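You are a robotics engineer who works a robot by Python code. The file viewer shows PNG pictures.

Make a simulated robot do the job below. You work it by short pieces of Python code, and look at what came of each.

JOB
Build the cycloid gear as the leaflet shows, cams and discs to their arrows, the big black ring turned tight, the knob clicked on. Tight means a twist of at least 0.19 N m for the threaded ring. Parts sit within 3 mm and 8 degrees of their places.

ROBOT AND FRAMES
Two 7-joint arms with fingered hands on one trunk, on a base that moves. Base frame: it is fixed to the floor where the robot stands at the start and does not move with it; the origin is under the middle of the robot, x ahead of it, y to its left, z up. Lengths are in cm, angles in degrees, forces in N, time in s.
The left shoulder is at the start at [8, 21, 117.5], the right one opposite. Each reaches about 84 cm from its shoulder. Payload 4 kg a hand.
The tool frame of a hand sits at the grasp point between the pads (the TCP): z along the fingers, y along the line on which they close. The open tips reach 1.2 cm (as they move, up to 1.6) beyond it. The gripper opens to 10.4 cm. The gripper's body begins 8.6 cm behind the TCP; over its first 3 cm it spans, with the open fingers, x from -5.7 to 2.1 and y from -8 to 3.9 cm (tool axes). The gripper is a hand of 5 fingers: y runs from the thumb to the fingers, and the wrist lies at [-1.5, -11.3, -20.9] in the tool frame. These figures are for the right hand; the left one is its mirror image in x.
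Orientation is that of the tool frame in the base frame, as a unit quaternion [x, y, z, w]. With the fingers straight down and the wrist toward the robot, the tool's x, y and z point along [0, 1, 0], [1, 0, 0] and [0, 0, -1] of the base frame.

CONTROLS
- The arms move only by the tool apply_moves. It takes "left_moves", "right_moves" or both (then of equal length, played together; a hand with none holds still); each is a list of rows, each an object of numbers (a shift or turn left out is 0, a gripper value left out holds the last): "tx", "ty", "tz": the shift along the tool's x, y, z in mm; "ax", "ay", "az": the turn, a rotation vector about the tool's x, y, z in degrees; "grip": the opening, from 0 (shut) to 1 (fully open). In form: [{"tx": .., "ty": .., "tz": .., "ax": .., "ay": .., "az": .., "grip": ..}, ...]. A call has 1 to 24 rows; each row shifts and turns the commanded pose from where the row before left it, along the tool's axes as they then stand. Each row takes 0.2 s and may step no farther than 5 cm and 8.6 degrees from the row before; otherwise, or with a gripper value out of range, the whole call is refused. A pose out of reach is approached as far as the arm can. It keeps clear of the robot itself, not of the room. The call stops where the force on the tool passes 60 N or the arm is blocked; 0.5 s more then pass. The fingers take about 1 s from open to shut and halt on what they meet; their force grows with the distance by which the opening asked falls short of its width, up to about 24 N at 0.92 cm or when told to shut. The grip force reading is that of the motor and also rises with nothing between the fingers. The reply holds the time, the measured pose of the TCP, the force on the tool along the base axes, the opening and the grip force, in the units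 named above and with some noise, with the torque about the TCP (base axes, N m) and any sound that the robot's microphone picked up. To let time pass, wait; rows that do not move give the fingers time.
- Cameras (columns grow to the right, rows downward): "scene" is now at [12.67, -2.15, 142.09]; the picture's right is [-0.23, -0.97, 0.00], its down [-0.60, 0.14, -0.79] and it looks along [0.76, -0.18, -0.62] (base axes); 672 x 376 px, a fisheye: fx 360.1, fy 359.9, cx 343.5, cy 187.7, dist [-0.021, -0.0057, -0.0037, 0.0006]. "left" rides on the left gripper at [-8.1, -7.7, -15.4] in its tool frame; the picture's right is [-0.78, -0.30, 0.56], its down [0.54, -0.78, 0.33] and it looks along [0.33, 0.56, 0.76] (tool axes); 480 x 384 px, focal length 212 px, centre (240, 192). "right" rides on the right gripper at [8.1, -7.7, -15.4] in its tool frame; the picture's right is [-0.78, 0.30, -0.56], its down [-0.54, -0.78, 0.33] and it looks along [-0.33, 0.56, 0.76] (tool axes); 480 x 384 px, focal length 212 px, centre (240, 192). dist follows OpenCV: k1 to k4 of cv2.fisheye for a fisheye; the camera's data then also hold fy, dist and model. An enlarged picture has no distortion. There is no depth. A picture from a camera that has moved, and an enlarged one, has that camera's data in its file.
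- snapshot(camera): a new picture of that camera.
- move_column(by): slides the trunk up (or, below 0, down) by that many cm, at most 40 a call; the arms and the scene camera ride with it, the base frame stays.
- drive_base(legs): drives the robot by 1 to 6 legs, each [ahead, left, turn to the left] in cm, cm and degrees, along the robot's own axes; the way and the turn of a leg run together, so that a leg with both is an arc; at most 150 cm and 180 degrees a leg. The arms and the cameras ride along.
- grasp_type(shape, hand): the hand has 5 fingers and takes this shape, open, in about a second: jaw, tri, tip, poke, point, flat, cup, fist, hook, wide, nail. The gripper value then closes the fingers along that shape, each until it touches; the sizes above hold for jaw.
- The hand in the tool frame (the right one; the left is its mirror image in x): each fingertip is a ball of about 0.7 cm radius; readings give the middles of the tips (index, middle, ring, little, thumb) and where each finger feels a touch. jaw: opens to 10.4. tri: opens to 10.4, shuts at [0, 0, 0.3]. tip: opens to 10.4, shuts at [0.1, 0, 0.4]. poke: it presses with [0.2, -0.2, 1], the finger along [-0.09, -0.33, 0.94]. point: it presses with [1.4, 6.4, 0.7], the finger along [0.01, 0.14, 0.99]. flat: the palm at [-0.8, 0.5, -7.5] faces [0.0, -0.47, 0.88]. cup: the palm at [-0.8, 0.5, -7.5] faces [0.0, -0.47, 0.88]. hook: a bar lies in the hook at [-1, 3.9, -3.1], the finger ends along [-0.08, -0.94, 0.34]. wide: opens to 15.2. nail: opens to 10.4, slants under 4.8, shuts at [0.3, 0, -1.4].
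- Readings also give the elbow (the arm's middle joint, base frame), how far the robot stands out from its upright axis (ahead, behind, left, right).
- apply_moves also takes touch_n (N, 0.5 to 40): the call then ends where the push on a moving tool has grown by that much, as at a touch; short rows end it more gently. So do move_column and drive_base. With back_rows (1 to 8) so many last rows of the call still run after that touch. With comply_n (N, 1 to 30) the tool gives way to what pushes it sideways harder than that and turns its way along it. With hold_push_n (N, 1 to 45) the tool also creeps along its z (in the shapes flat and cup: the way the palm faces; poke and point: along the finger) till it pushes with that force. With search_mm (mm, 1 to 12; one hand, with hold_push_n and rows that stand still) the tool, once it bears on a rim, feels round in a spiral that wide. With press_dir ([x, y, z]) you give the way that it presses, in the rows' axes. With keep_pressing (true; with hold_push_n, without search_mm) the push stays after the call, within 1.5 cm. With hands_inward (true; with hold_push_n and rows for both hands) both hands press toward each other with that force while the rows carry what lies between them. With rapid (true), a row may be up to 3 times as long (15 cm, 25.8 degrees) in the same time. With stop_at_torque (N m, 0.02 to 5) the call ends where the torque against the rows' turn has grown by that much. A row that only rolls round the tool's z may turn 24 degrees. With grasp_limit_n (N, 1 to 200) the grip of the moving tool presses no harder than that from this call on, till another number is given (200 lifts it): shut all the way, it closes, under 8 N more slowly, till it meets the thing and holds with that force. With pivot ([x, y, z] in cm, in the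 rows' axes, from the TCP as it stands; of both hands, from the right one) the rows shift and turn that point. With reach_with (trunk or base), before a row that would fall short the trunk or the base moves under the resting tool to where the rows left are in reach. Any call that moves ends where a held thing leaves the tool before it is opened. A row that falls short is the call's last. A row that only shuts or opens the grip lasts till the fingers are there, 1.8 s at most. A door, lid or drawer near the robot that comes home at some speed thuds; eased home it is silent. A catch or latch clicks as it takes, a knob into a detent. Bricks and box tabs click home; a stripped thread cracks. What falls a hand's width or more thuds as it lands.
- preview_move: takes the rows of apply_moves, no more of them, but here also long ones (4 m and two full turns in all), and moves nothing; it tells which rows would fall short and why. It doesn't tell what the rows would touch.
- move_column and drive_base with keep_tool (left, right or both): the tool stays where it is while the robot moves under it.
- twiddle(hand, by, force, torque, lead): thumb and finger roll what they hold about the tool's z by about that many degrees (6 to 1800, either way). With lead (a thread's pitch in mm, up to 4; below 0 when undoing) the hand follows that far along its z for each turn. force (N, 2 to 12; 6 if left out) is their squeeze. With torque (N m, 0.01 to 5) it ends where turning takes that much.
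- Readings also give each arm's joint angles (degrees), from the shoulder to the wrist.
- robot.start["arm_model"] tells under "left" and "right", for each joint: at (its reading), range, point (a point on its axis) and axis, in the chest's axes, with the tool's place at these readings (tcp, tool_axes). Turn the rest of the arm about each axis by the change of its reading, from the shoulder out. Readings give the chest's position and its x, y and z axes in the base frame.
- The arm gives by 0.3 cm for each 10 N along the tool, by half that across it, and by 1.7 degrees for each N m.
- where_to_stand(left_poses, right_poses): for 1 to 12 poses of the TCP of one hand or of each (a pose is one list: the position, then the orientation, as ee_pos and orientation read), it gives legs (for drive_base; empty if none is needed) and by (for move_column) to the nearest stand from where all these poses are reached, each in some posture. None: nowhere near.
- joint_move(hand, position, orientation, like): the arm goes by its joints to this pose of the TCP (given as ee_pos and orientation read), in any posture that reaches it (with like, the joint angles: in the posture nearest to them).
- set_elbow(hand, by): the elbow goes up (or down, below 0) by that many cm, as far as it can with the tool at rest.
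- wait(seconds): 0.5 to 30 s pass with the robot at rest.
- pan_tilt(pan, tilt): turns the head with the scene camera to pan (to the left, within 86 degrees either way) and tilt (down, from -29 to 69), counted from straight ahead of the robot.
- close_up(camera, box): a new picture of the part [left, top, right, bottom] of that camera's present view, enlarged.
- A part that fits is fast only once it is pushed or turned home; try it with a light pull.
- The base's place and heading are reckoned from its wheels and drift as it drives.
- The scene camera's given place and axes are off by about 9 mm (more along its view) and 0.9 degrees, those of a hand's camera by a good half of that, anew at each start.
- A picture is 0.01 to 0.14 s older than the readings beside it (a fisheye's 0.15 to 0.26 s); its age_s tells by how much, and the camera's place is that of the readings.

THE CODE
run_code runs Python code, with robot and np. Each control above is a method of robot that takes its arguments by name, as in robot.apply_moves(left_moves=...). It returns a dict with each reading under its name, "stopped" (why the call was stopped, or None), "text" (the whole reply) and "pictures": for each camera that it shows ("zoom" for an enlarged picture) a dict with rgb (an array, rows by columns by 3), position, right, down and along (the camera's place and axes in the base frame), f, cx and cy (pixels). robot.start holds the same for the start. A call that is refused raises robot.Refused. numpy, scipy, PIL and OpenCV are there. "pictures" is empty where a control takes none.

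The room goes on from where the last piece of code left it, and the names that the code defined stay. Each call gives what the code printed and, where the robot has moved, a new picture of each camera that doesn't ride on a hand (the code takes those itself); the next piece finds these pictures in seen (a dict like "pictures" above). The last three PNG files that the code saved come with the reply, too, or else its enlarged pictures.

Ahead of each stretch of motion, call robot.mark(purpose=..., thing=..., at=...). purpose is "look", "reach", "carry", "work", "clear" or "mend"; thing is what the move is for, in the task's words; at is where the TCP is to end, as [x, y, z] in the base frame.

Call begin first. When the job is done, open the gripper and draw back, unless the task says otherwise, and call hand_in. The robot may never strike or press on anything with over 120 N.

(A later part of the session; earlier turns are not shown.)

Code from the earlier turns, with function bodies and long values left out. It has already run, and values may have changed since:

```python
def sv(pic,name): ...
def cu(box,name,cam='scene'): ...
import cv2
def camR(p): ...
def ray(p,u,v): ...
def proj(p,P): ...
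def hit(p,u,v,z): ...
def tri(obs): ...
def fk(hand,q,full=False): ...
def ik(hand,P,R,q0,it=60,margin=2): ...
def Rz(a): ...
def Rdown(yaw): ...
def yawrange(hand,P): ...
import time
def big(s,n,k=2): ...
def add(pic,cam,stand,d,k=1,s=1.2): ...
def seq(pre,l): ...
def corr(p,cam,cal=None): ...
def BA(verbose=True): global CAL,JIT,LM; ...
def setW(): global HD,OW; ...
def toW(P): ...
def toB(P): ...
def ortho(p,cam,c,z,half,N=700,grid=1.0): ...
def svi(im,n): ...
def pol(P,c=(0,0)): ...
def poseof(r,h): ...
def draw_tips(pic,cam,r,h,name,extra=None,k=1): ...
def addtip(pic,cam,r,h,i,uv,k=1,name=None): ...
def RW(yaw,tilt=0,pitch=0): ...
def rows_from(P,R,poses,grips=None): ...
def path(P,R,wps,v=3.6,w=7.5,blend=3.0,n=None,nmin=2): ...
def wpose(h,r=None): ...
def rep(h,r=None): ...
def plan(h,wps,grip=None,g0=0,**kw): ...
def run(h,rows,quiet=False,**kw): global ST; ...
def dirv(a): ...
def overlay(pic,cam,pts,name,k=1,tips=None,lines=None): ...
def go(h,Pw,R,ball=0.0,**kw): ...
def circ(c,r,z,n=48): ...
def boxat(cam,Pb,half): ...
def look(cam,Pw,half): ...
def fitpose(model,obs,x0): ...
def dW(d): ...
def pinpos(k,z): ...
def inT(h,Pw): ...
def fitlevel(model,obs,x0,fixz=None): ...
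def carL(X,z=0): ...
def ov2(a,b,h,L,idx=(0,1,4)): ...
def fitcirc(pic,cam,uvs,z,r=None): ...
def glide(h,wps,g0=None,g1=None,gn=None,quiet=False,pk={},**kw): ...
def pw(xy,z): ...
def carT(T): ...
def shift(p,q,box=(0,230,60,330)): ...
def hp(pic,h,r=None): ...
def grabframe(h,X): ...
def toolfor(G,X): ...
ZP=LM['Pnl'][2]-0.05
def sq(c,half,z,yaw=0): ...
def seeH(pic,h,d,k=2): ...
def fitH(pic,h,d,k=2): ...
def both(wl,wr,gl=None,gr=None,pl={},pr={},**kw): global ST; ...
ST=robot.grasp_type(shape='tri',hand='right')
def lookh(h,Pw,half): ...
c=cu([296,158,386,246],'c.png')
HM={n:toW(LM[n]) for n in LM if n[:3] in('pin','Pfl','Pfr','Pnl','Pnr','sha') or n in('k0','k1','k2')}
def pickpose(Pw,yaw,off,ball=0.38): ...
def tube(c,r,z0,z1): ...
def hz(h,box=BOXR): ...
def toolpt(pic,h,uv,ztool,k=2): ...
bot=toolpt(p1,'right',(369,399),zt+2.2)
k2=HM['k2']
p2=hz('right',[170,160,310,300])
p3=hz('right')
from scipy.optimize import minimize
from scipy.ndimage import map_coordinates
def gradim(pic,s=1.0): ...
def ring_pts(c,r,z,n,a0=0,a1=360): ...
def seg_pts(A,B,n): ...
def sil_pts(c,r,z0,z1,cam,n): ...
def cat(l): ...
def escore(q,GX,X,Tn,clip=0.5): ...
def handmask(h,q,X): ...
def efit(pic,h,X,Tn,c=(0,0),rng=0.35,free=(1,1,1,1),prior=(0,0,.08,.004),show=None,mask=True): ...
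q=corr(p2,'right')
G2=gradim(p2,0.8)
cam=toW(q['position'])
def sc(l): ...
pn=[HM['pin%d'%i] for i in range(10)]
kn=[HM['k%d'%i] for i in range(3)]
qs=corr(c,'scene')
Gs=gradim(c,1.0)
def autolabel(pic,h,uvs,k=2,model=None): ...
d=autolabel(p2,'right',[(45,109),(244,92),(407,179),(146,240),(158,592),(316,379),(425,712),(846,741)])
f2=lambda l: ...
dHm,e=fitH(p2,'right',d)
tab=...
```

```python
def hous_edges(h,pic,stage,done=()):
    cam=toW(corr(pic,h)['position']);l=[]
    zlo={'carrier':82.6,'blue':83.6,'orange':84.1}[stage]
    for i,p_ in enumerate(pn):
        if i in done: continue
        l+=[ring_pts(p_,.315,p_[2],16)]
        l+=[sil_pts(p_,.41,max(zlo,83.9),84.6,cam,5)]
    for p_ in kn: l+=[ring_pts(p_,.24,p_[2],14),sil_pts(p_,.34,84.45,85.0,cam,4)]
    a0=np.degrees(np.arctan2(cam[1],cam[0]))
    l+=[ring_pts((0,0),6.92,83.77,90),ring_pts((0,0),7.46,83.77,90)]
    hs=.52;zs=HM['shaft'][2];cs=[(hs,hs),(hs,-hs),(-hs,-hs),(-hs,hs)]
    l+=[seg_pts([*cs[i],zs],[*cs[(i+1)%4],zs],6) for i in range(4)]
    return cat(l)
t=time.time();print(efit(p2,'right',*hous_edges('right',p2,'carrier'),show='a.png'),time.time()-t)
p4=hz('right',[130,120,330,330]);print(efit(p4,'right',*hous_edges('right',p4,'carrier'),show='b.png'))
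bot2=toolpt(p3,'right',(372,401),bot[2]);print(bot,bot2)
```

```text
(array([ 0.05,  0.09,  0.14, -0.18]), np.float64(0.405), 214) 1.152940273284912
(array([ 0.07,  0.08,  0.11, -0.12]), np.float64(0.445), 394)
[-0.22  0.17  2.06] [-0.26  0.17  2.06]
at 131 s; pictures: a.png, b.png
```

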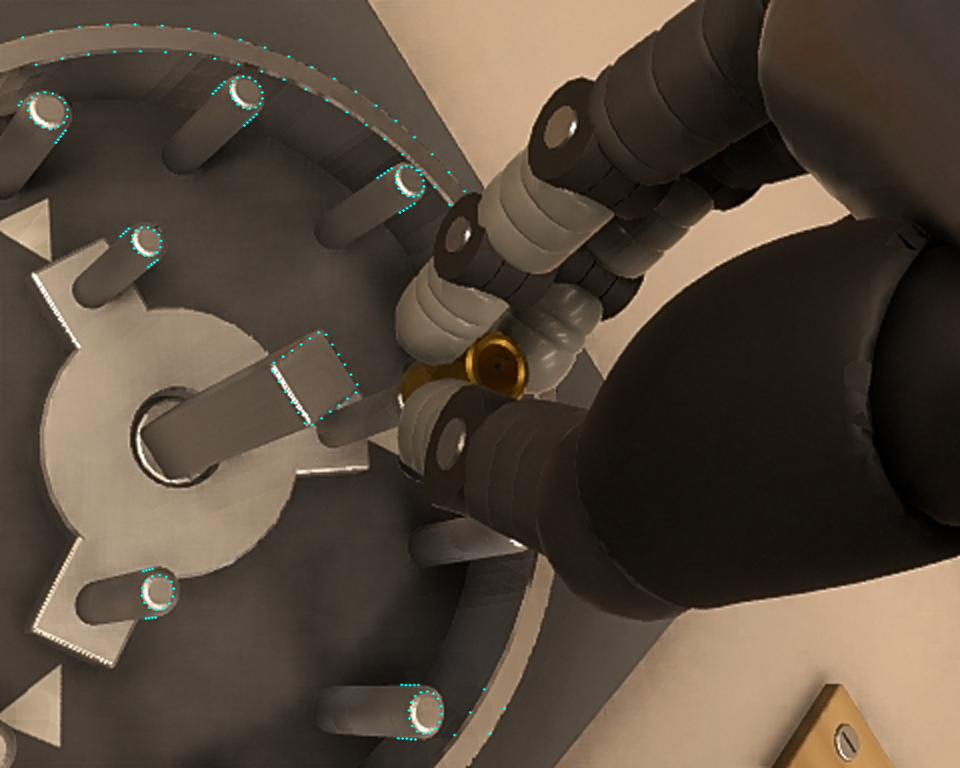

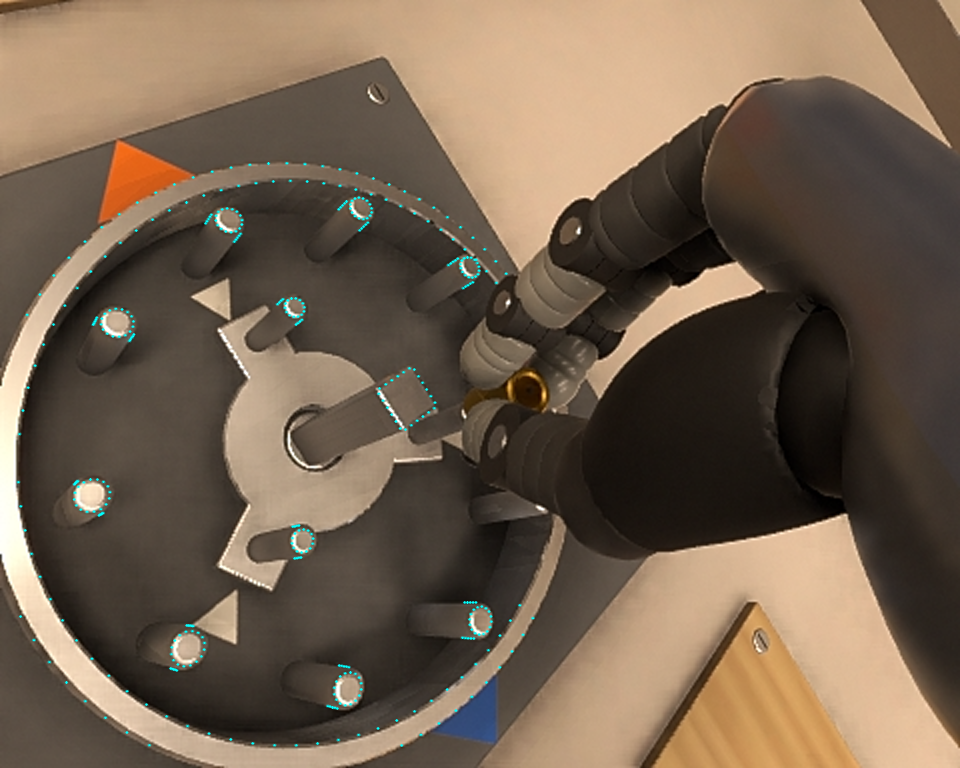

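```python
def insert(h,bot,target,zend,touch=2.0,fine=0.5,step=0.45):
    """bring the tool point bot over target (W) and down until it is at zend"""
    P,R=poseof(ST,h);B=P+R@bot;T=toB(target);d=np.r_[(T-B)[:2],0];z=B[2];zs=[]
    z=z-0.1;zs.append(z)
    while z>target[2]-fine: z-=0.22;zs.append(z)
    while z>zend+1e-6: z=max(zend,z-step);zs.append(z)
    run(h,rows_from(P,R,[(P+d+[0,0,zz-B[2]],R) for zz in zs]),touch_n=touch)
    P,R=poseof(ST,h);print('shift',toW(d+OW),'now',toW(P+R@bot));return ST['stopped']
dH=np.array([0.07,0.08,0.11])
insert('right',(bot+bot2)/2,k2+dH,82.3)
p3=hz('right',[170,160,310,300]);big(p3,'a.png')
```

```text
right [ 2.46 -1.44 84.21] 30.24 0.26 0.53 F [-2.   0.6  1.4] M [-0.02, -0.02, 0.01] w 0.29 gf 4.3 stop None t 134.1
   | right_touch: [[0.33, 0.46, 0.45], [-0.59, 0.54, 0.4], -, -, [-0.1, -0.49, 0.34]]
   | right joints allow a turn about the tool's z of: [60.0, -210.0]
shift [ 0.01 -0.08  0.  ] now [ 2.75 -1.54 82.15]
at 134 s; pictures: scene, a.png
```

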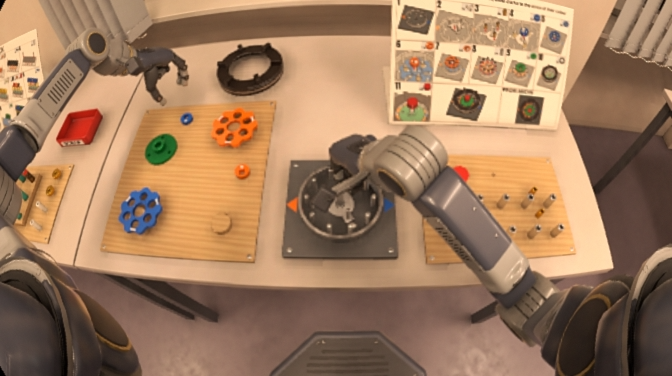

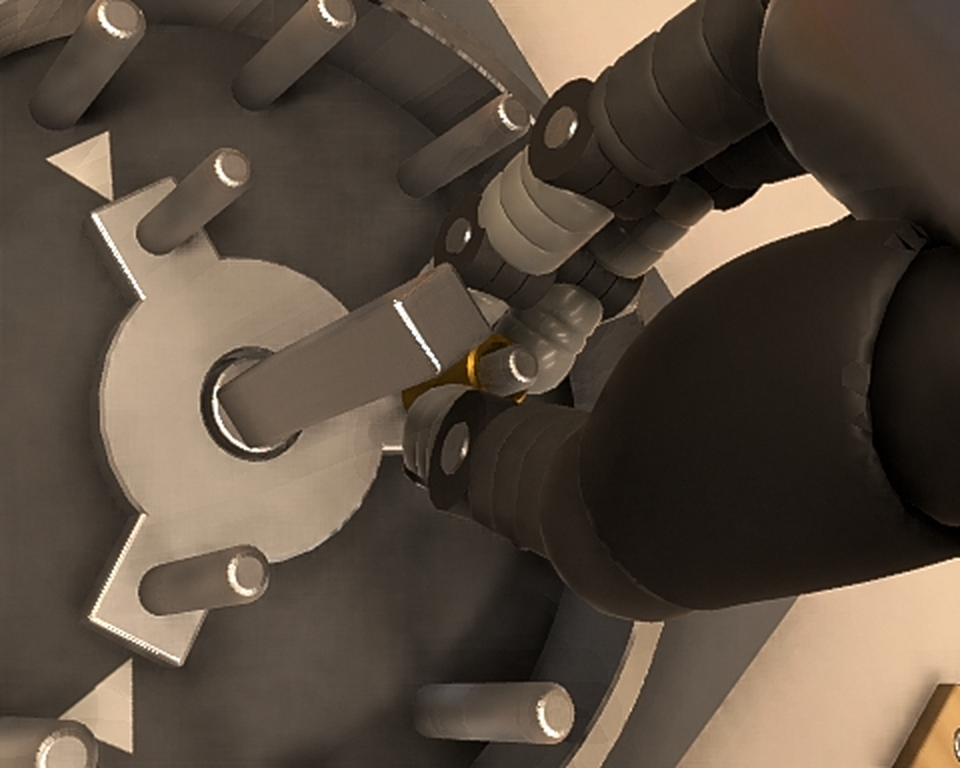

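```python
def release_and_go(h,nexttg,up,g0,gnext,hover=4.0,thing='',v=3.6):
    P,R=poseof(ST,h)
    robot.mark(purpose='clear',thing=thing,at=list(P+[0,0,up]))
    run(h,[dict(grip=g0)],quiet=True)
    P,R=poseof(ST,h)
    return [(P+[0,0,up],R),(nexttg[0]+[0,0,hover],nexttg[1]),nexttg]
bu1=toW(LM['bu1']);bu2=toW(LM['bu2'])
tg=pickpose([bu1[0],bu1[1],82.3],0,(0.05,0.15))
wps=release_and_go('right',tg,6.2,0.19,0.21,hover=5.5,thing='first brass bush')
robot.mark(purpose='reach',thing='second brass bush',at=list(tg[0]))
glide('right',wps,0.19,0.22,(4,6),pk=dict(v=3.4,blend=2.2));print(ST['right_fingertips'],inT('right',bu1))
p0=hz('right');big(p0,'a.png')
c=cu([296,158,386,246],'c.png');overlay(c,'scene',None,'c.png',1,None,carL(np.array([0,0,ZP+.6,90]))+tube(k2,.55,82.07,84.27))
```

```text
right [  2.69 -38.98  82.69] -0.07 0.03 -0.41 F [ 0.4 -1.6  0. ] M [0.0, 0.02, 0.01] w 2.1 gf 0.1 stop None t 140.3
   | right joints allow a turn about the tool's z of: [90.0, -180.0]
[[0.82, 1.73, 0.46], [-0.83, 1.95, 0.39], [-2.53, -0.7, -5.48], [-3.62, -0.91, -6.19], [0.02, -1.9, 0.34]] [ 0.17 -0.16 -0.23]
c.png 6.96 times; it has an f, cx and cy of its own 2506.8 353.8 233.9
at 140 s; pictures: scene, a.png, c.png
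```

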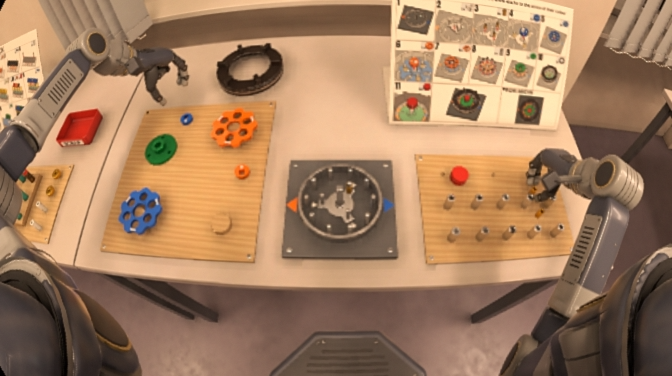

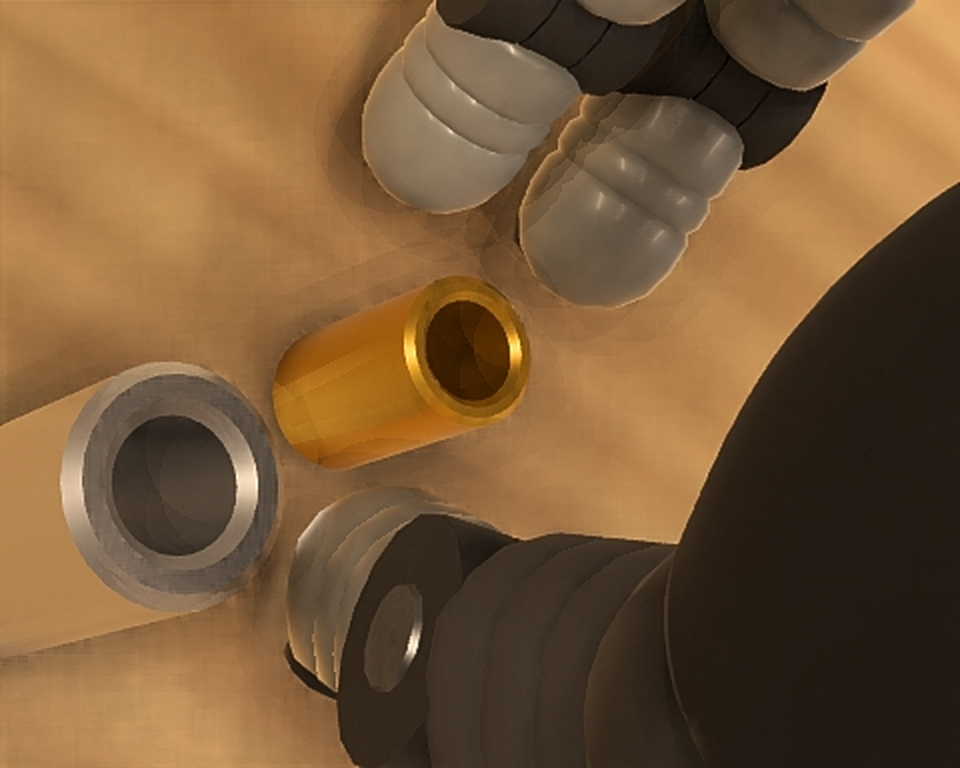

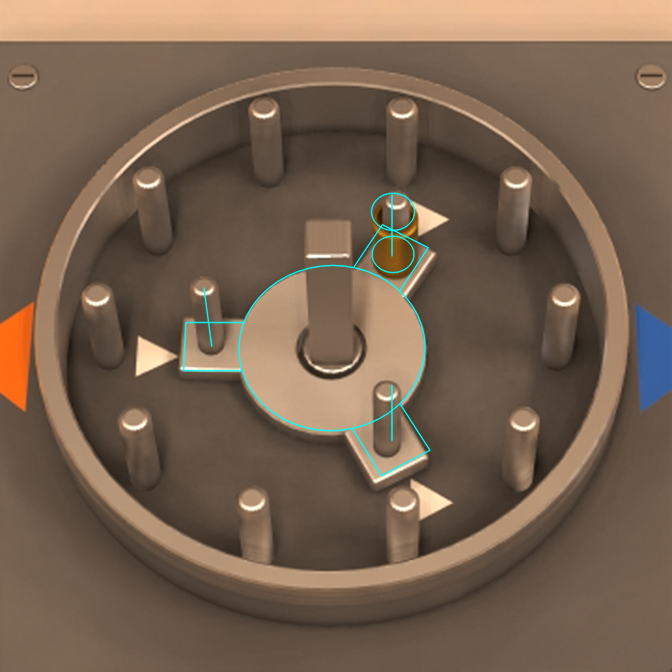

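```python
def scene_state(stage,show=None,done=()):
    c=robot.close_up(camera='scene',box=[296,158,386,246])['pictures']['zoom']
    cam=toW(corr(c,'scene')['position'])
    l=[ring_pts(p_,.315,p_[2],16) for i,p_ in enumerate(pn) if i not in done]+[ring_pts((0,0),6.92,83.77,90),ring_pts((0,0),7.46,83.77,90)]
    dS=efit(c,'scene',*cat(l),free=(1,1,0,1),rng=.2)[0];return c,dS
def update_k(c,dS):
    global kn
    for i in range(3):
        p_=HM['k%d'%i]+dS[:3];cam=toW(corr(c,'scene')['position'])
        x=efit(c,'scene',*cat([ring_pts(p_,.24,p_[2],16),sil_pts(p_,.34,84.45,85.0,cam,5),ring_pts(p_,.33,p_[2]-.09,10,-80,80)]),c=p_,free=(1,1,0,0),rng=.25)
        HM['k%d'%i]=HM['k%d'%i]+x[0][:3];print('k',i,HM['k%d'%i],pol(HM['k%d'%i]),x[1])
    kn=[HM['k%d'%i] for i in range(3)]
c,dS=scene_state('carrier');print(dS);update_k(c,dS)
overlay(c,'scene',toB(np.array(kn)+dS[:3]),'c.png')
zt=inT('right',bu1)[2];print(toolpt(p0,'right',(467,350),zt))
r_=robot.snapshot(camera='right')['pictures']['right'];P,R=poseof(ST,'right');print((r_['position']-P)@R)
```

```text
[ 0.01 -0.03  0.    0.1 ]
k 0 [ 0.01  3.13 85.1 ] (3.13, 89.8) 0.343
k 1 [-2.83 -1.41 85.1 ] (3.16, -153.6) 0.404
k 2 [ 2.5  -1.64 85.1 ] (2.99, -33.3) 0.391
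[ 0.2  -0.09 -0.23]
[  8.09  -7.64 -15.49]
at 140 s; pictures: c.png
```

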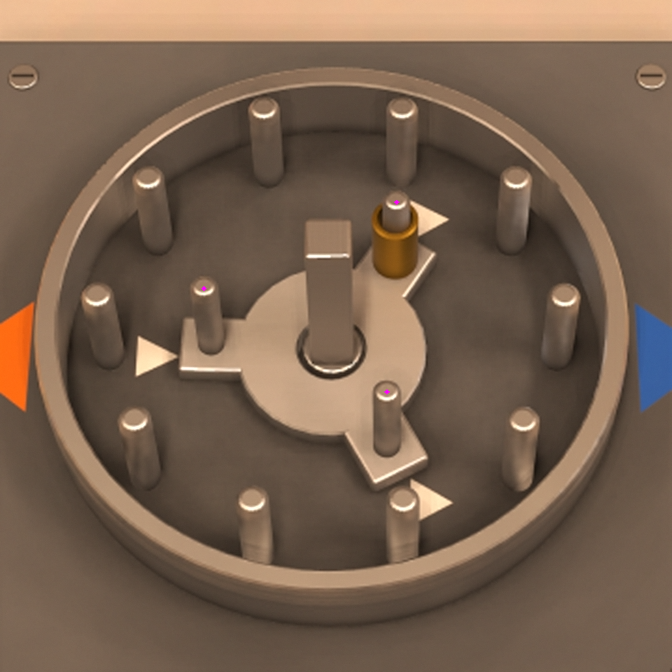

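```python
def tube_fit(pic,h,ztop,L,ro,ri,x0,show=None):
    """top centre of a held tube in the tool frame (edge fit at known tool z)"""
    P,R=poseof(ST,h);q=corr(pic,h);G1=gradim(pic,2.0);G2=gradim(pic,1.2)
    def E(x):
        X,Tn=cat([ring_pts(x,ri,ztop+0.03,48),ring_pts(x,ro,ztop+0.06,32)])
        return toW(P+X@R.T),Tn@R.T@Rz(HD)
    best=max((escore(q,G1,*E([u,v])).mean(),u,v) for u in x0[0]+np.arange(-.5,.51,.05) for v in x0[1]+np.arange(-.5,.51,.05))
    s=minimize(lambda x:-escore(q,G2,*E(x)).mean(),best[1:],method='Nelder-Mead',options=dict(initial_simplex=np.vstack([best[1:],np.array(best[1:])+np.eye(2)*.03]),xatol=2e-3))
    top=np.r_[s.x,ztop]
    if show:
        cs=lambda c,r,z:P+ring_pts(c,r,z,40)[0][list(range(40))+[0]]@R.T
        overlay(pic,h,None,show,2,None,[cs(top,ri,ztop),cs(top,ro,ztop+.06),cs(top,ro,ztop+L-.05)])
    return top,round(-s.fun,2)
def grab_tube(h,Pw,L,ro,ri,want,limit=6,gmid=None):
    zt=inT(h,Pw)[2];p=hz(h);top,sc_=tube_fit(p,h,zt,L,ro,ri,inT(h,Pw)[:2]);d=top[:2]-want;print('before',top,sc_)
    rows=[dict(grip=0.0)]
    if np.linalg.norm(d)>0.12 and sc_>0.25: rows=[dict(tx=round(d[0]*10,2),ty=round(d[1]*10,2)),dict(grip=0.0)]
    run(h,rows,grasp_limit_n=limit);print(ST[h+'_fingertips'])
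    p=hz(h);top,sc_=tube_fit(p,h,zt,L,ro,ri,want,show='a.png');print('held',top,sc_);return top
top=grab_tube('right',bu1,2.2,.55,.375,np.array([0.0,0.15]))
```

```text
before [ 0.18 -0.08 -0.23] 0.35
right [  2.47 -38.81  82.84] -0.07 0.03 -0.41 F [0.6 1.  0.1] M [-0.02, -0.04, 0.0] w 0.28 gf 6.1 stop None t 141.5
   | right_touch: [[0.48, 0.75, 0.45], [-0.44, 0.58, 0.43], -, -, [0.06, -0.3, 0.34]]
   | right joints allow a turn about the tool's z of: [90.0, -190.0]
[[1.0, 1.04, 0.42], [-0.79, 0.75, 0.4], [-2.49, -0.7, -5.65], [-3.6, -0.79, -6.44], [-0.01, -0.99, 0.32]]
held [ 0.14  0.22 -0.23] 0.36
at 141 s; pictures: scene, a.png
```

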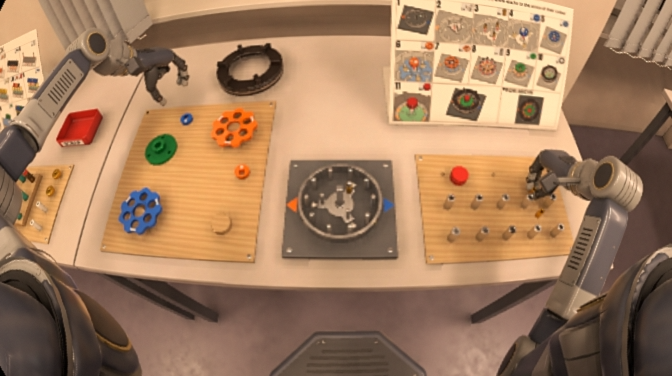

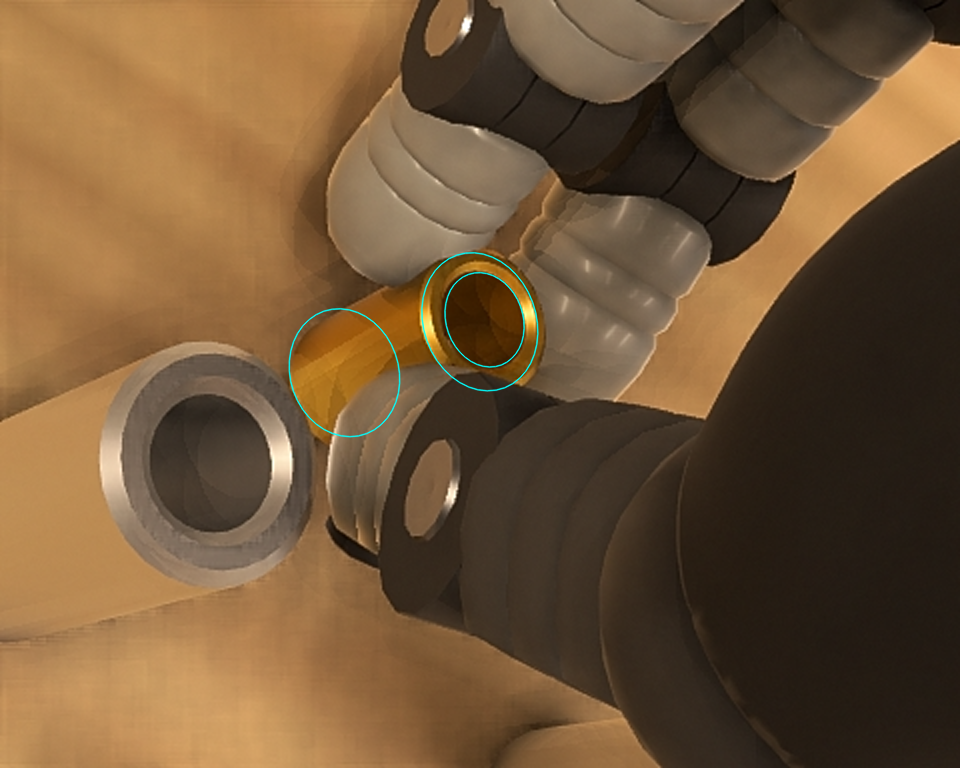

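```python
def carry_tube(h,bot,target,yaw,thing,ztrans=90.6,gap=0.6,stage='carrier',done=(),side=None):
    Rg=RW(yaw);tg=(toB(target+[0,0,gap])-Rg@bot,Rg);P,R=poseof(ST,h)
    robot.mark(purpose='carry',thing=thing,at=list(tg[0]-[0,0,2.5]))
    wps=[(np.r_[P[:2],ztrans-1.0],R)]+([(np.r_[toB(side)[:2],ztrans+.3],Rg)] if side is not None else [])+[(np.r_[tg[0][:2],ztrans+.3],Rg),tg]
    glide(h,wps,pk=dict(v=3.4,blend=1.6))
    return survey(h,bot,target,stage,done)
def survey(h,bot,target,stage,done=()):
    p=hz(h,[130,120,330,330] if h=='right' else [150,120,350,330]);x,s_,n_=efit(p,h,*hous_edges(h,p,stage,done),show='b.png')
    T=Rz(x[3])@np.r_[target[:2],0]+[0,0,target[2]]+x[:3];P,R=poseof(ST,h);print('dH',x,s_,n_,'offset',T-toW(P+R@bot));return T
bot=np.array([0.10,0.17,2.05])
T=carry_tube('right',bot,HM['k0'],0,'second brass bush')
top2,s_=tube_fit(hz('right'),'right',-.23,2.2,.55,.375,top[:2],show='a.png');print(top2)
```

```text
right [-0.43  3.19 87.59] 0.41 0.11 0.23 F [1.3 0.3 0.3] M [-0.02, -0.01, 0.01] w 0.26 gf 4.6 stop None t 145.6
   | right_touch: [[0.5, 0.59, 0.36], [-0.39, 0.46, 0.4], -, -, [0.07, -0.41, 0.33]]
   | right joints allow a turn about the tool's z of: [10.0, -250.0]
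dH [0.02 0.01 0.14 0.12] 0.446 242 offset [ 0.27 -0.16 -0.3 ]
[ 0.12  0.2  -0.23]
at 146 s; pictures: scene, b.png, a.png
```

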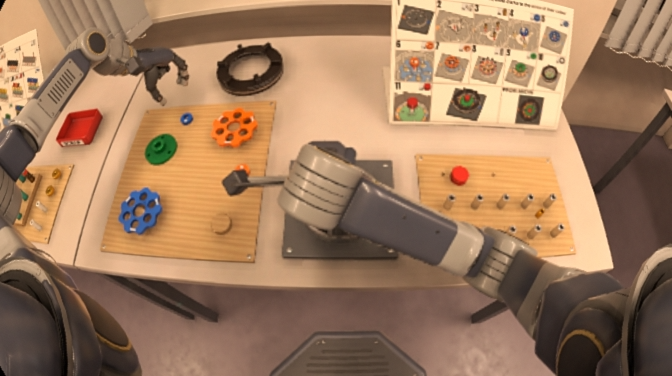

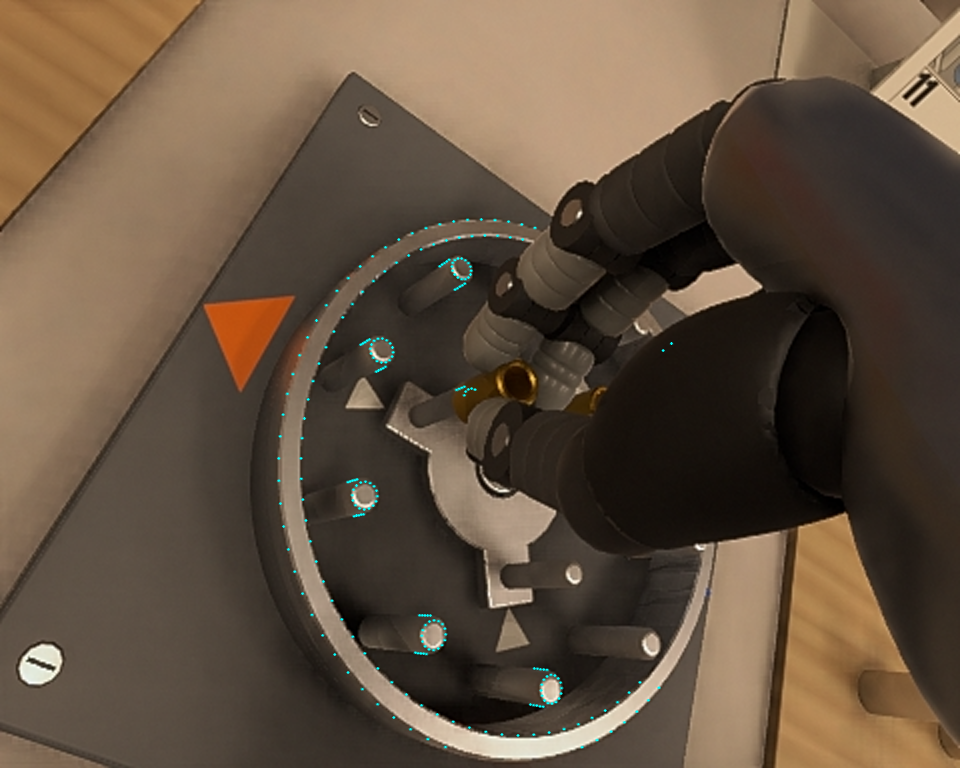

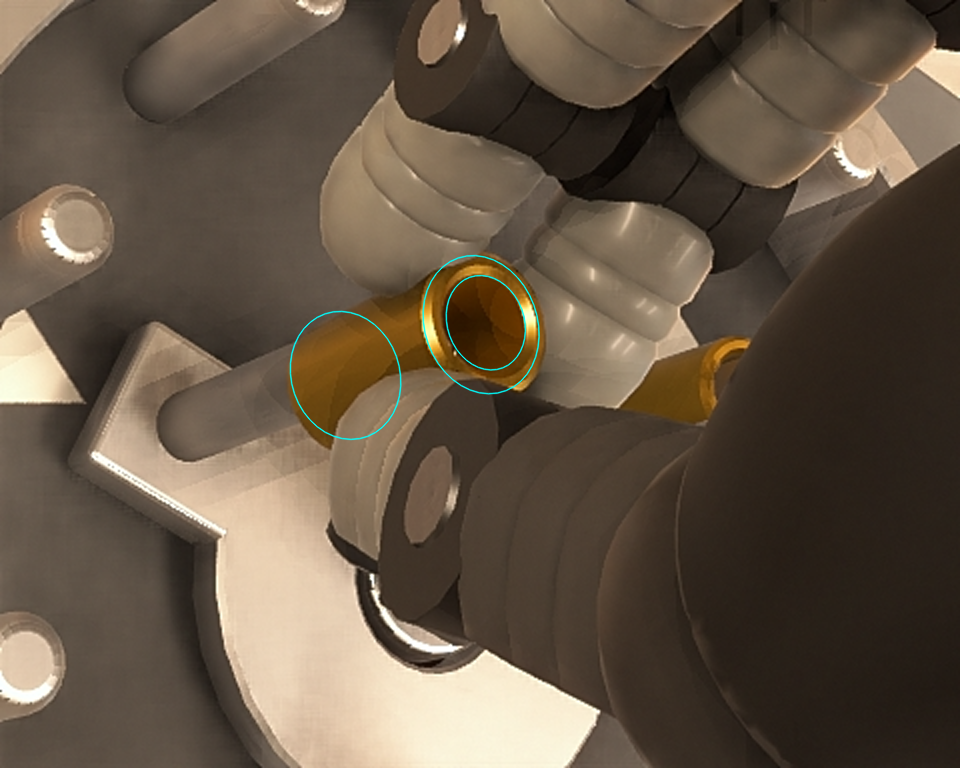

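```python
def align(h,bot,target,T,stage,done=(),tol=0.09):
    for it in range(2):
        P,R=poseof(ST,h);d=toB(T)-(P+R@bot);d[2]=0
        if np.linalg.norm(d)<tol:break
        run(h,rows_from(P,R,[(P+d,R)]),quiet=True);T=survey(h,bot,target,stage,done)
    return T
bot=np.array([0.08,0.15,2.05])
T=align('right',bot,HM['k0'],T,'carrier')
insert('right',bot,T,83.05)
p3=hz('right',[170,160,310,300]);big(p3,'a.png')
```

```text
dH [-0.08 -0.03  0.12  0.09] 0.435 248 offset [-0.04  0.09 -0.25]
dH [-0.07 -0.13  0.1   0.13] 0.44 248 offset [-0.02  0.01 -0.29]
right [-0.12  3.04 85.09] 0.41 0.11 0.23 F [0.5 0.8 0.8] M [-0.02, 0.04, -0.01] w 0.27 gf 4.2 stop None t 148.9
   | right_touch: [[0.49, 0.59, 0.37], [-0.34, 0.42, 0.42], -, -, [0.07, -0.47, 0.34]]
   | right joints allow a turn about the tool's z of: [20.0, -240.0]
shift [-0.02  0.01  0.  ] now [ 0.04  3.13 83.04]
at 149 s; pictures: scene, b.png, a.png
```

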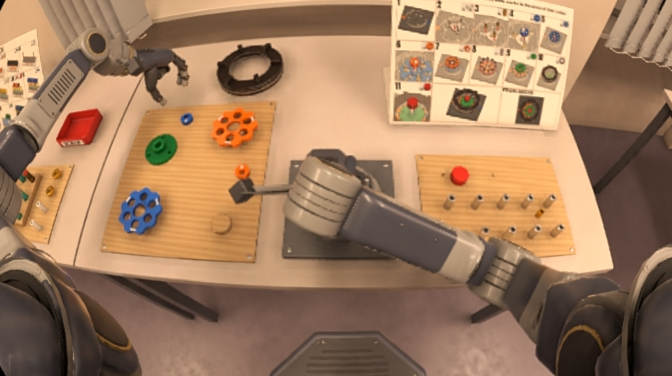

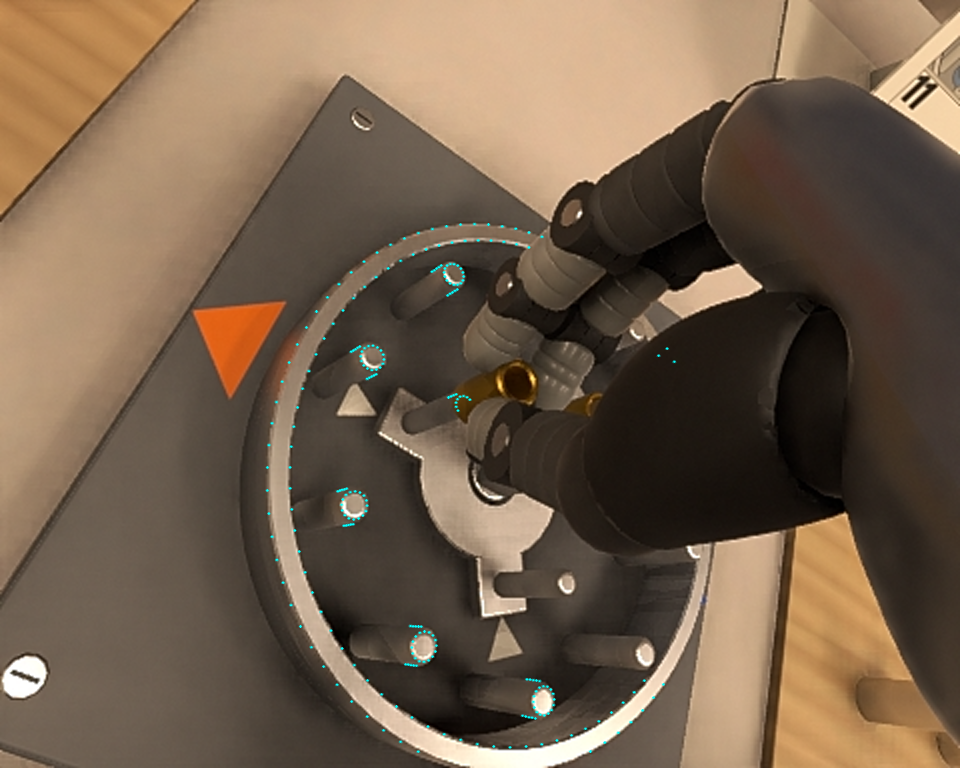

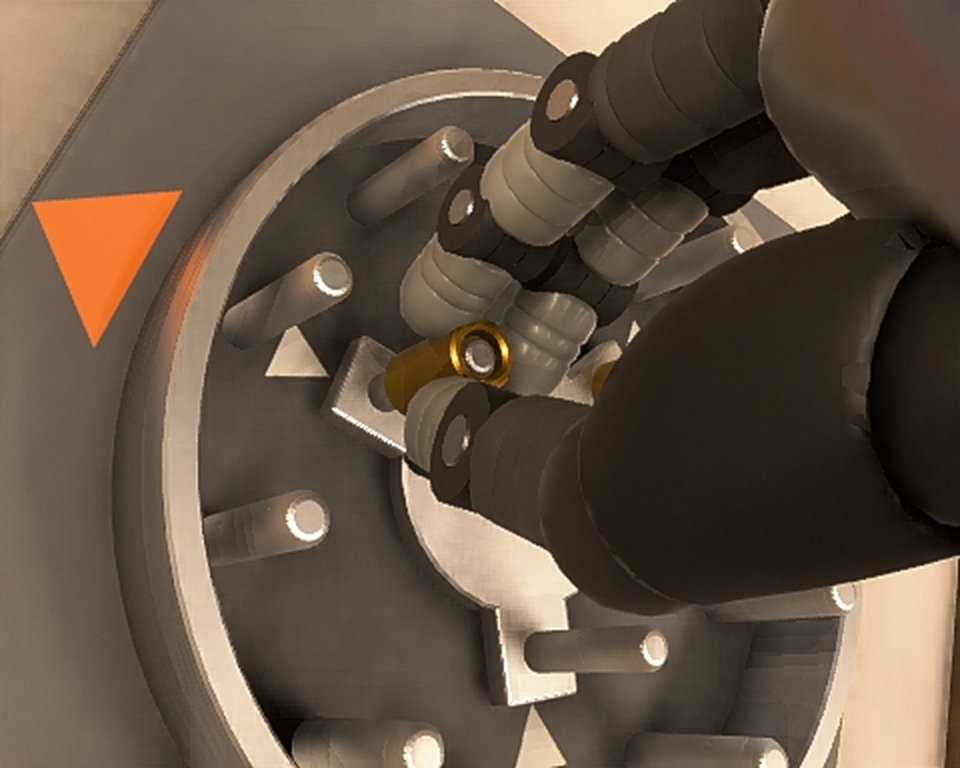

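```python
tg=pickpose([bu2[0],bu2[1],82.35],0,(0.03,0.15))
wps=release_and_go('right',tg,5.4,0.19,0.21,hover=7.5,thing='second brass bush')
robot.mark(purpose='reach',thing='third brass bush',at=list(tg[0]))
wps[-1]=(tg[0]+[0,0,3.0],tg[1])
glide('right',wps,pk=dict(v=3.4,blend=2.0));print(ST['right_fingertips'])
def board_edges(gone):
    l=[]
    for n in LM:
        if n[:2] in('sn','sf') and n not in gone: p_=toW(LM[n]);l+=[ring_pts(p_,.46,p_[2]-.08,24),ring_pts(p_,.75,p_[2]-.1,24)]
        if n[:2]=='bu' and n not in gone: p_=toW(LM[n]);l+=[ring_pts(p_,.375,p_[2]-.03,24),ring_pts(p_,.55,p_[2]-.06,24)]
    return cat(l)
GONE={'bu0','bu1'}
p=hz('right',[130,120,330,330]);x,s_,n_=efit(p,'right',*board_edges(GONE),c=bu2,show='b.png',free=(1,1,1,0));print(x,s_,n_,inT('right',bu2+x[:3]))
c,dS=scene_state('carrier');print(dS);update_k(c,dS);overlay(c,'scene',toB(np.array(kn)+dS[:3]),'c.png')
```

```text
right [ -2.83 -38.96  85.9 ] -0.07 -0.3 0.2 F [0.3 0.  0.7] M [0.01, 0.03, -0.03] w 1.83 gf 0.1 stop None t 154.4
   | right joints allow a turn about the tool's z of: [80.0, -200.0]
[[0.83, 1.71, 0.37], [-0.91, 1.72, 0.42], [-2.48, -0.78, -5.48], [-3.69, -0.8, -6.13], [-0.04, -1.8, 0.25]]
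[ 0.    0.03 -0.01  0.  ] 0.403 276 [-0.1   0.38  2.99]
[ 0.01 -0.02  0.    0.09]
k 0 [-0.05  3.13 85.1 ] (3.13, 91.0) 0.411
k 1 [-2.8  -1.48 85.1 ] (3.16, -152.2) 0.407
k 2 [ 2.54 -1.57 85.1 ] (2.99, -31.6) 0.38
at 154 s; pictures: scene, b.png, c.png
```

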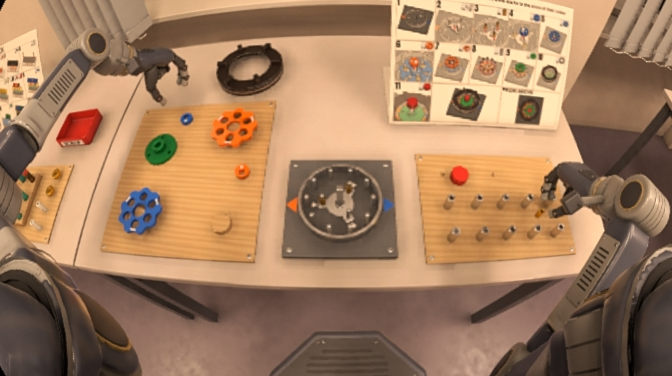

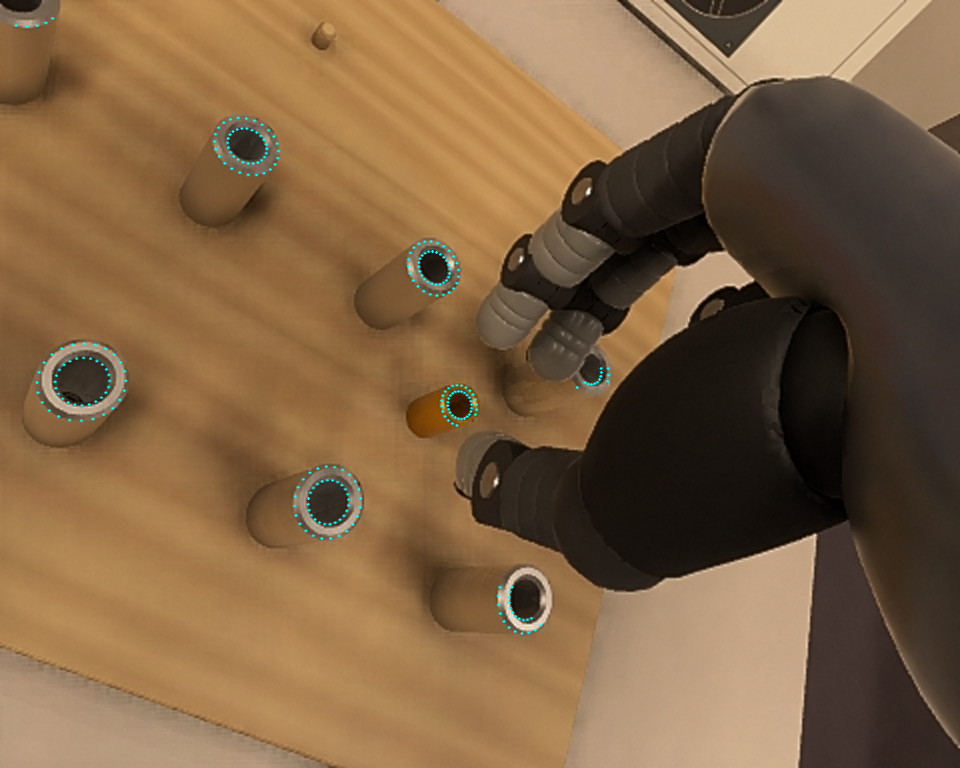

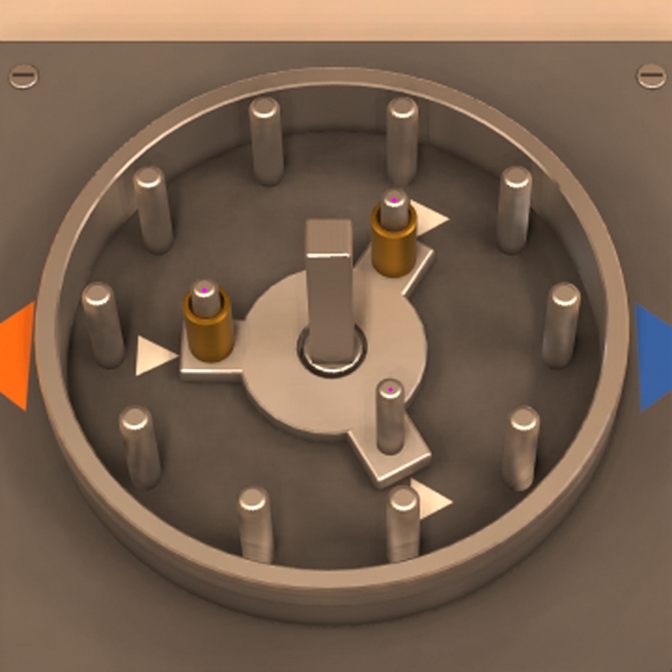

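```python
def descend_to(h,Pw,want,ztop_tool,v=1.3,g=None):
    """move so that the W point Pw (a tube's top) lands at tool (want, ztop_tool)"""
    P,R=poseof(ST,h);tg=(toB(Pw)-R@np.r_[want,ztop_tool],R)
    if g: glide(h,[tg],g[0],g[1],pk=dict(v=v),quiet=True)
    else: glide(h,[tg],pk=dict(v=v),quiet=True)
descend_to('right',bu2+x[:3],[0.03,0.15],-0.17)
top=grab_tube('right',bu2,2.2,.55,.375,np.array([0.0,0.15]))
```

```text
before [ 0.13  0.2  -0.06] 0.32
right [ -2.31 -39.11  82.71] -0.07 -0.3 0.2 F [ 0.2 -0.2  0.8] M [0.0, -0.02, -0.01] w 0.23 gf 5.9 stop None t 157.2
   | right_touch: [[0.6, 0.5, 0.34], [-0.47, 0.61, 0.35], -, -, [-0.04, -0.4, 0.27]]
   | right joints allow a turn about the tool's z of: [90.0, -190.0]
[[0.95, 0.78, 0.4], [-0.88, 0.88, 0.34], [-2.57, -0.77, -5.98], [-3.58, -0.7, -6.55], [-0.09, -1.04, 0.28]]
held [-0.1   0.25 -0.06] 0.35
at 157 s; pictures: scene, a.png
```

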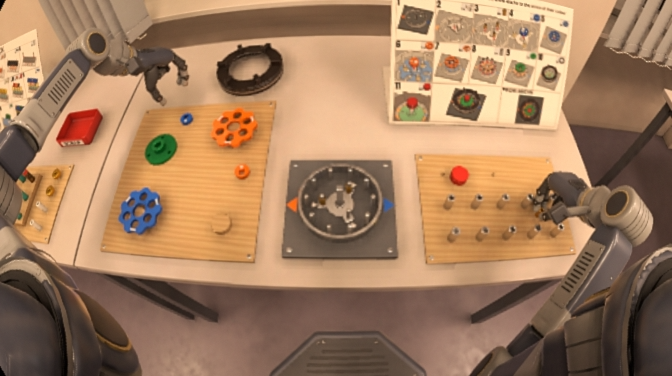

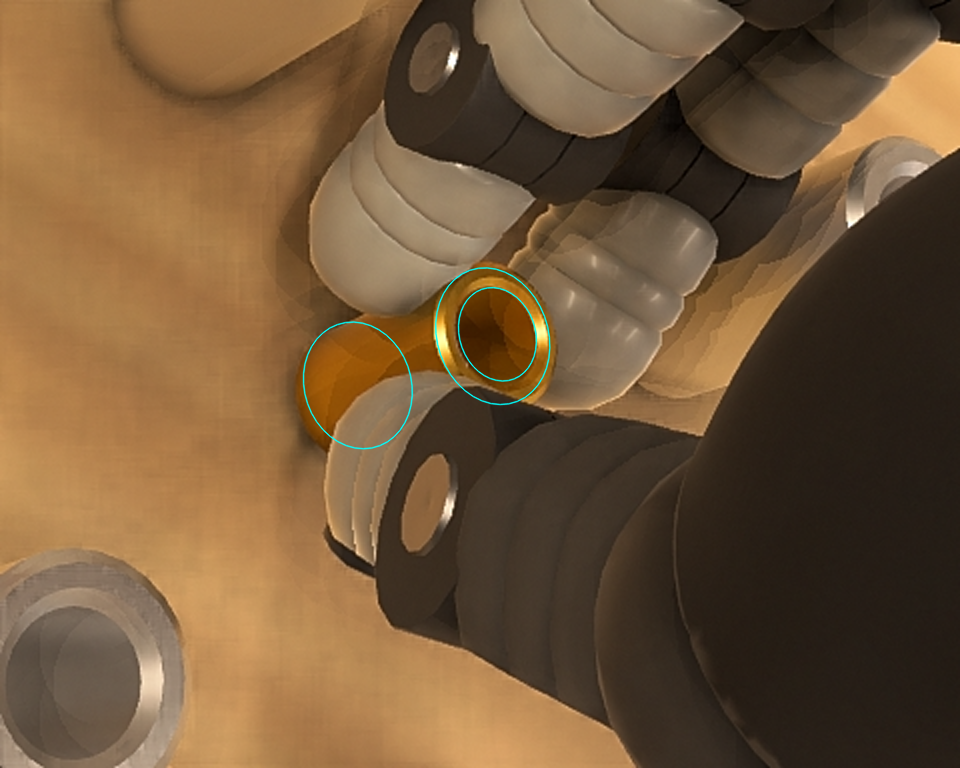

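```python
bot=np.array([-0.03,0.21,2.06])
T=carry_tube('right',bot,HM['k1'],103,'third brass bush',ztrans=90.0,gap=0.7)
T=align('right',bot,HM['k1'],T,'carrier',tol=0.12)
insert('right',bot,T,83.1)
p3=hz('right',[170,160,310,300]);big(p3,'a.png')
```

```text
right [-2.92 -1.69 88.02] 102.75 0.46 0.22 F [-0.7  0.1  0.6] M [-0.03, 0.02, -0.03] w 0.35 gf 6.4 stop None t 161.4
   | right_touch: [[0.42, 0.51, 0.43], [-0.64, 0.55, 0.36], -, -, [-0.07, -0.4, 0.27]]
   | right joints allow a turn about the tool's z of: [110.0, -150.0]
dH [ 0.12 -0.    0.06 -0.13] 0.426 254 offset [ 0.28 -0.   -0.8 ]
dH [ 0.21  0.03  0.02 -0.2 ] 0.445 277 offset [-0.1  -0.17 -0.75]
dH [0.03 0.07 0.   0.02] 0.435 261 offset [ 0.02  0.1  -0.8 ]
right [-2.75 -1.74 87.15] 102.63 0.46 0.22 F [ 0.8 -0.5  0.7] M [-0.03, -0.03, -0.03] w 0.38 gf 6.3 stop stopped in row 6 (right hand): the force on the tool changed by as much as was asked; the commanded pose now lies on the row's line, as far along as the tool got t 164.2
   | right_touch: [[0.4, 0.54, 0.41], [-0.62, 0.44, 0.41], -, -, [-0.07, -0.4, 0.27]]
   | right joints allow a turn about the tool's z of: [120.0, -150.0]
   | stopped in row 6 (right hand): the force on the tool changed by as much as was asked; the commanded pose now lies on the row's line, as far along as the tool got
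shift [0.02 0.1  0.  ] now [-2.78 -1.53 85.09]
at 164 s; pictures: scene, b.png, a.png
```

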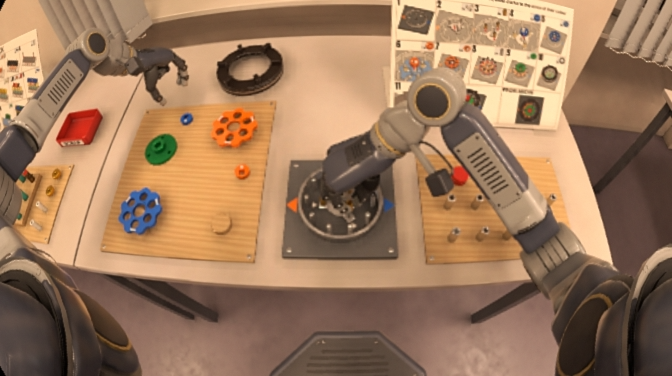

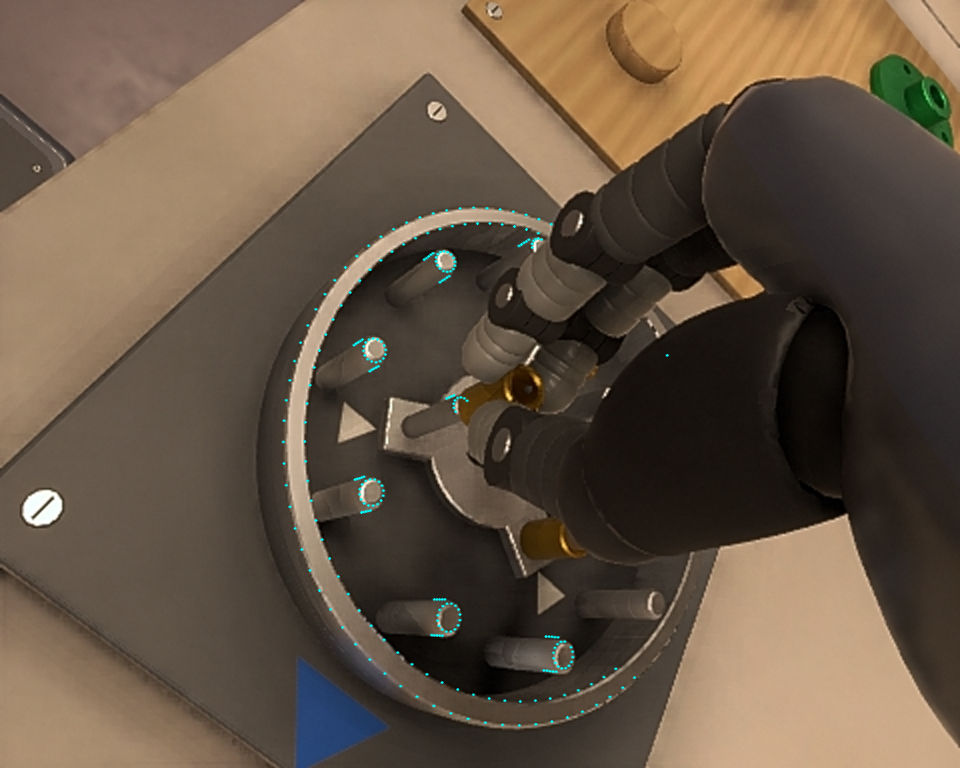

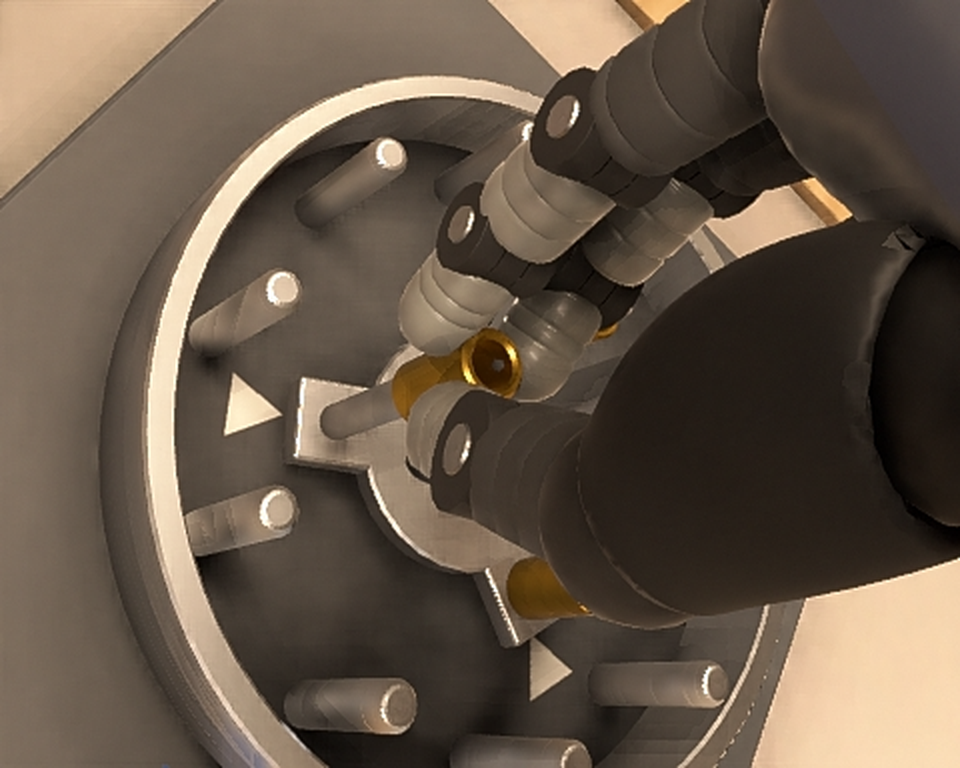

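```python
a=hz('right',[212,212,256,248]);b=look('scene',HM['k1']+[0,0,.5],12)
p=hz('right',[130,120,330,330]);x,s_,n_=efit(p,'right',*hous_edges('right',p,'carrier'));T=HM['k1']+x[:3];P,R=poseof(ST,'right');bw=toW(P+R@bot);print(x,T-bw)
overlay(a,'right',None,'a.png',2,None,[circ(T,.34,T[2]-.1),circ(T,.34,T[2]-1),circ(T,.34,T[2]-2),circ(bw,.55,bw[2]+.05)])
overlay(b,'scene',None,'b.png',1,None,[circ(HM['k1'],.34,85.0),circ(HM['k1'],.34,83)])
```

```text
[-0.05 -0.03  0.08 -0.52] [-0.07  0.02  0.09]
at 164 s; pictures: a.png, b.png
```

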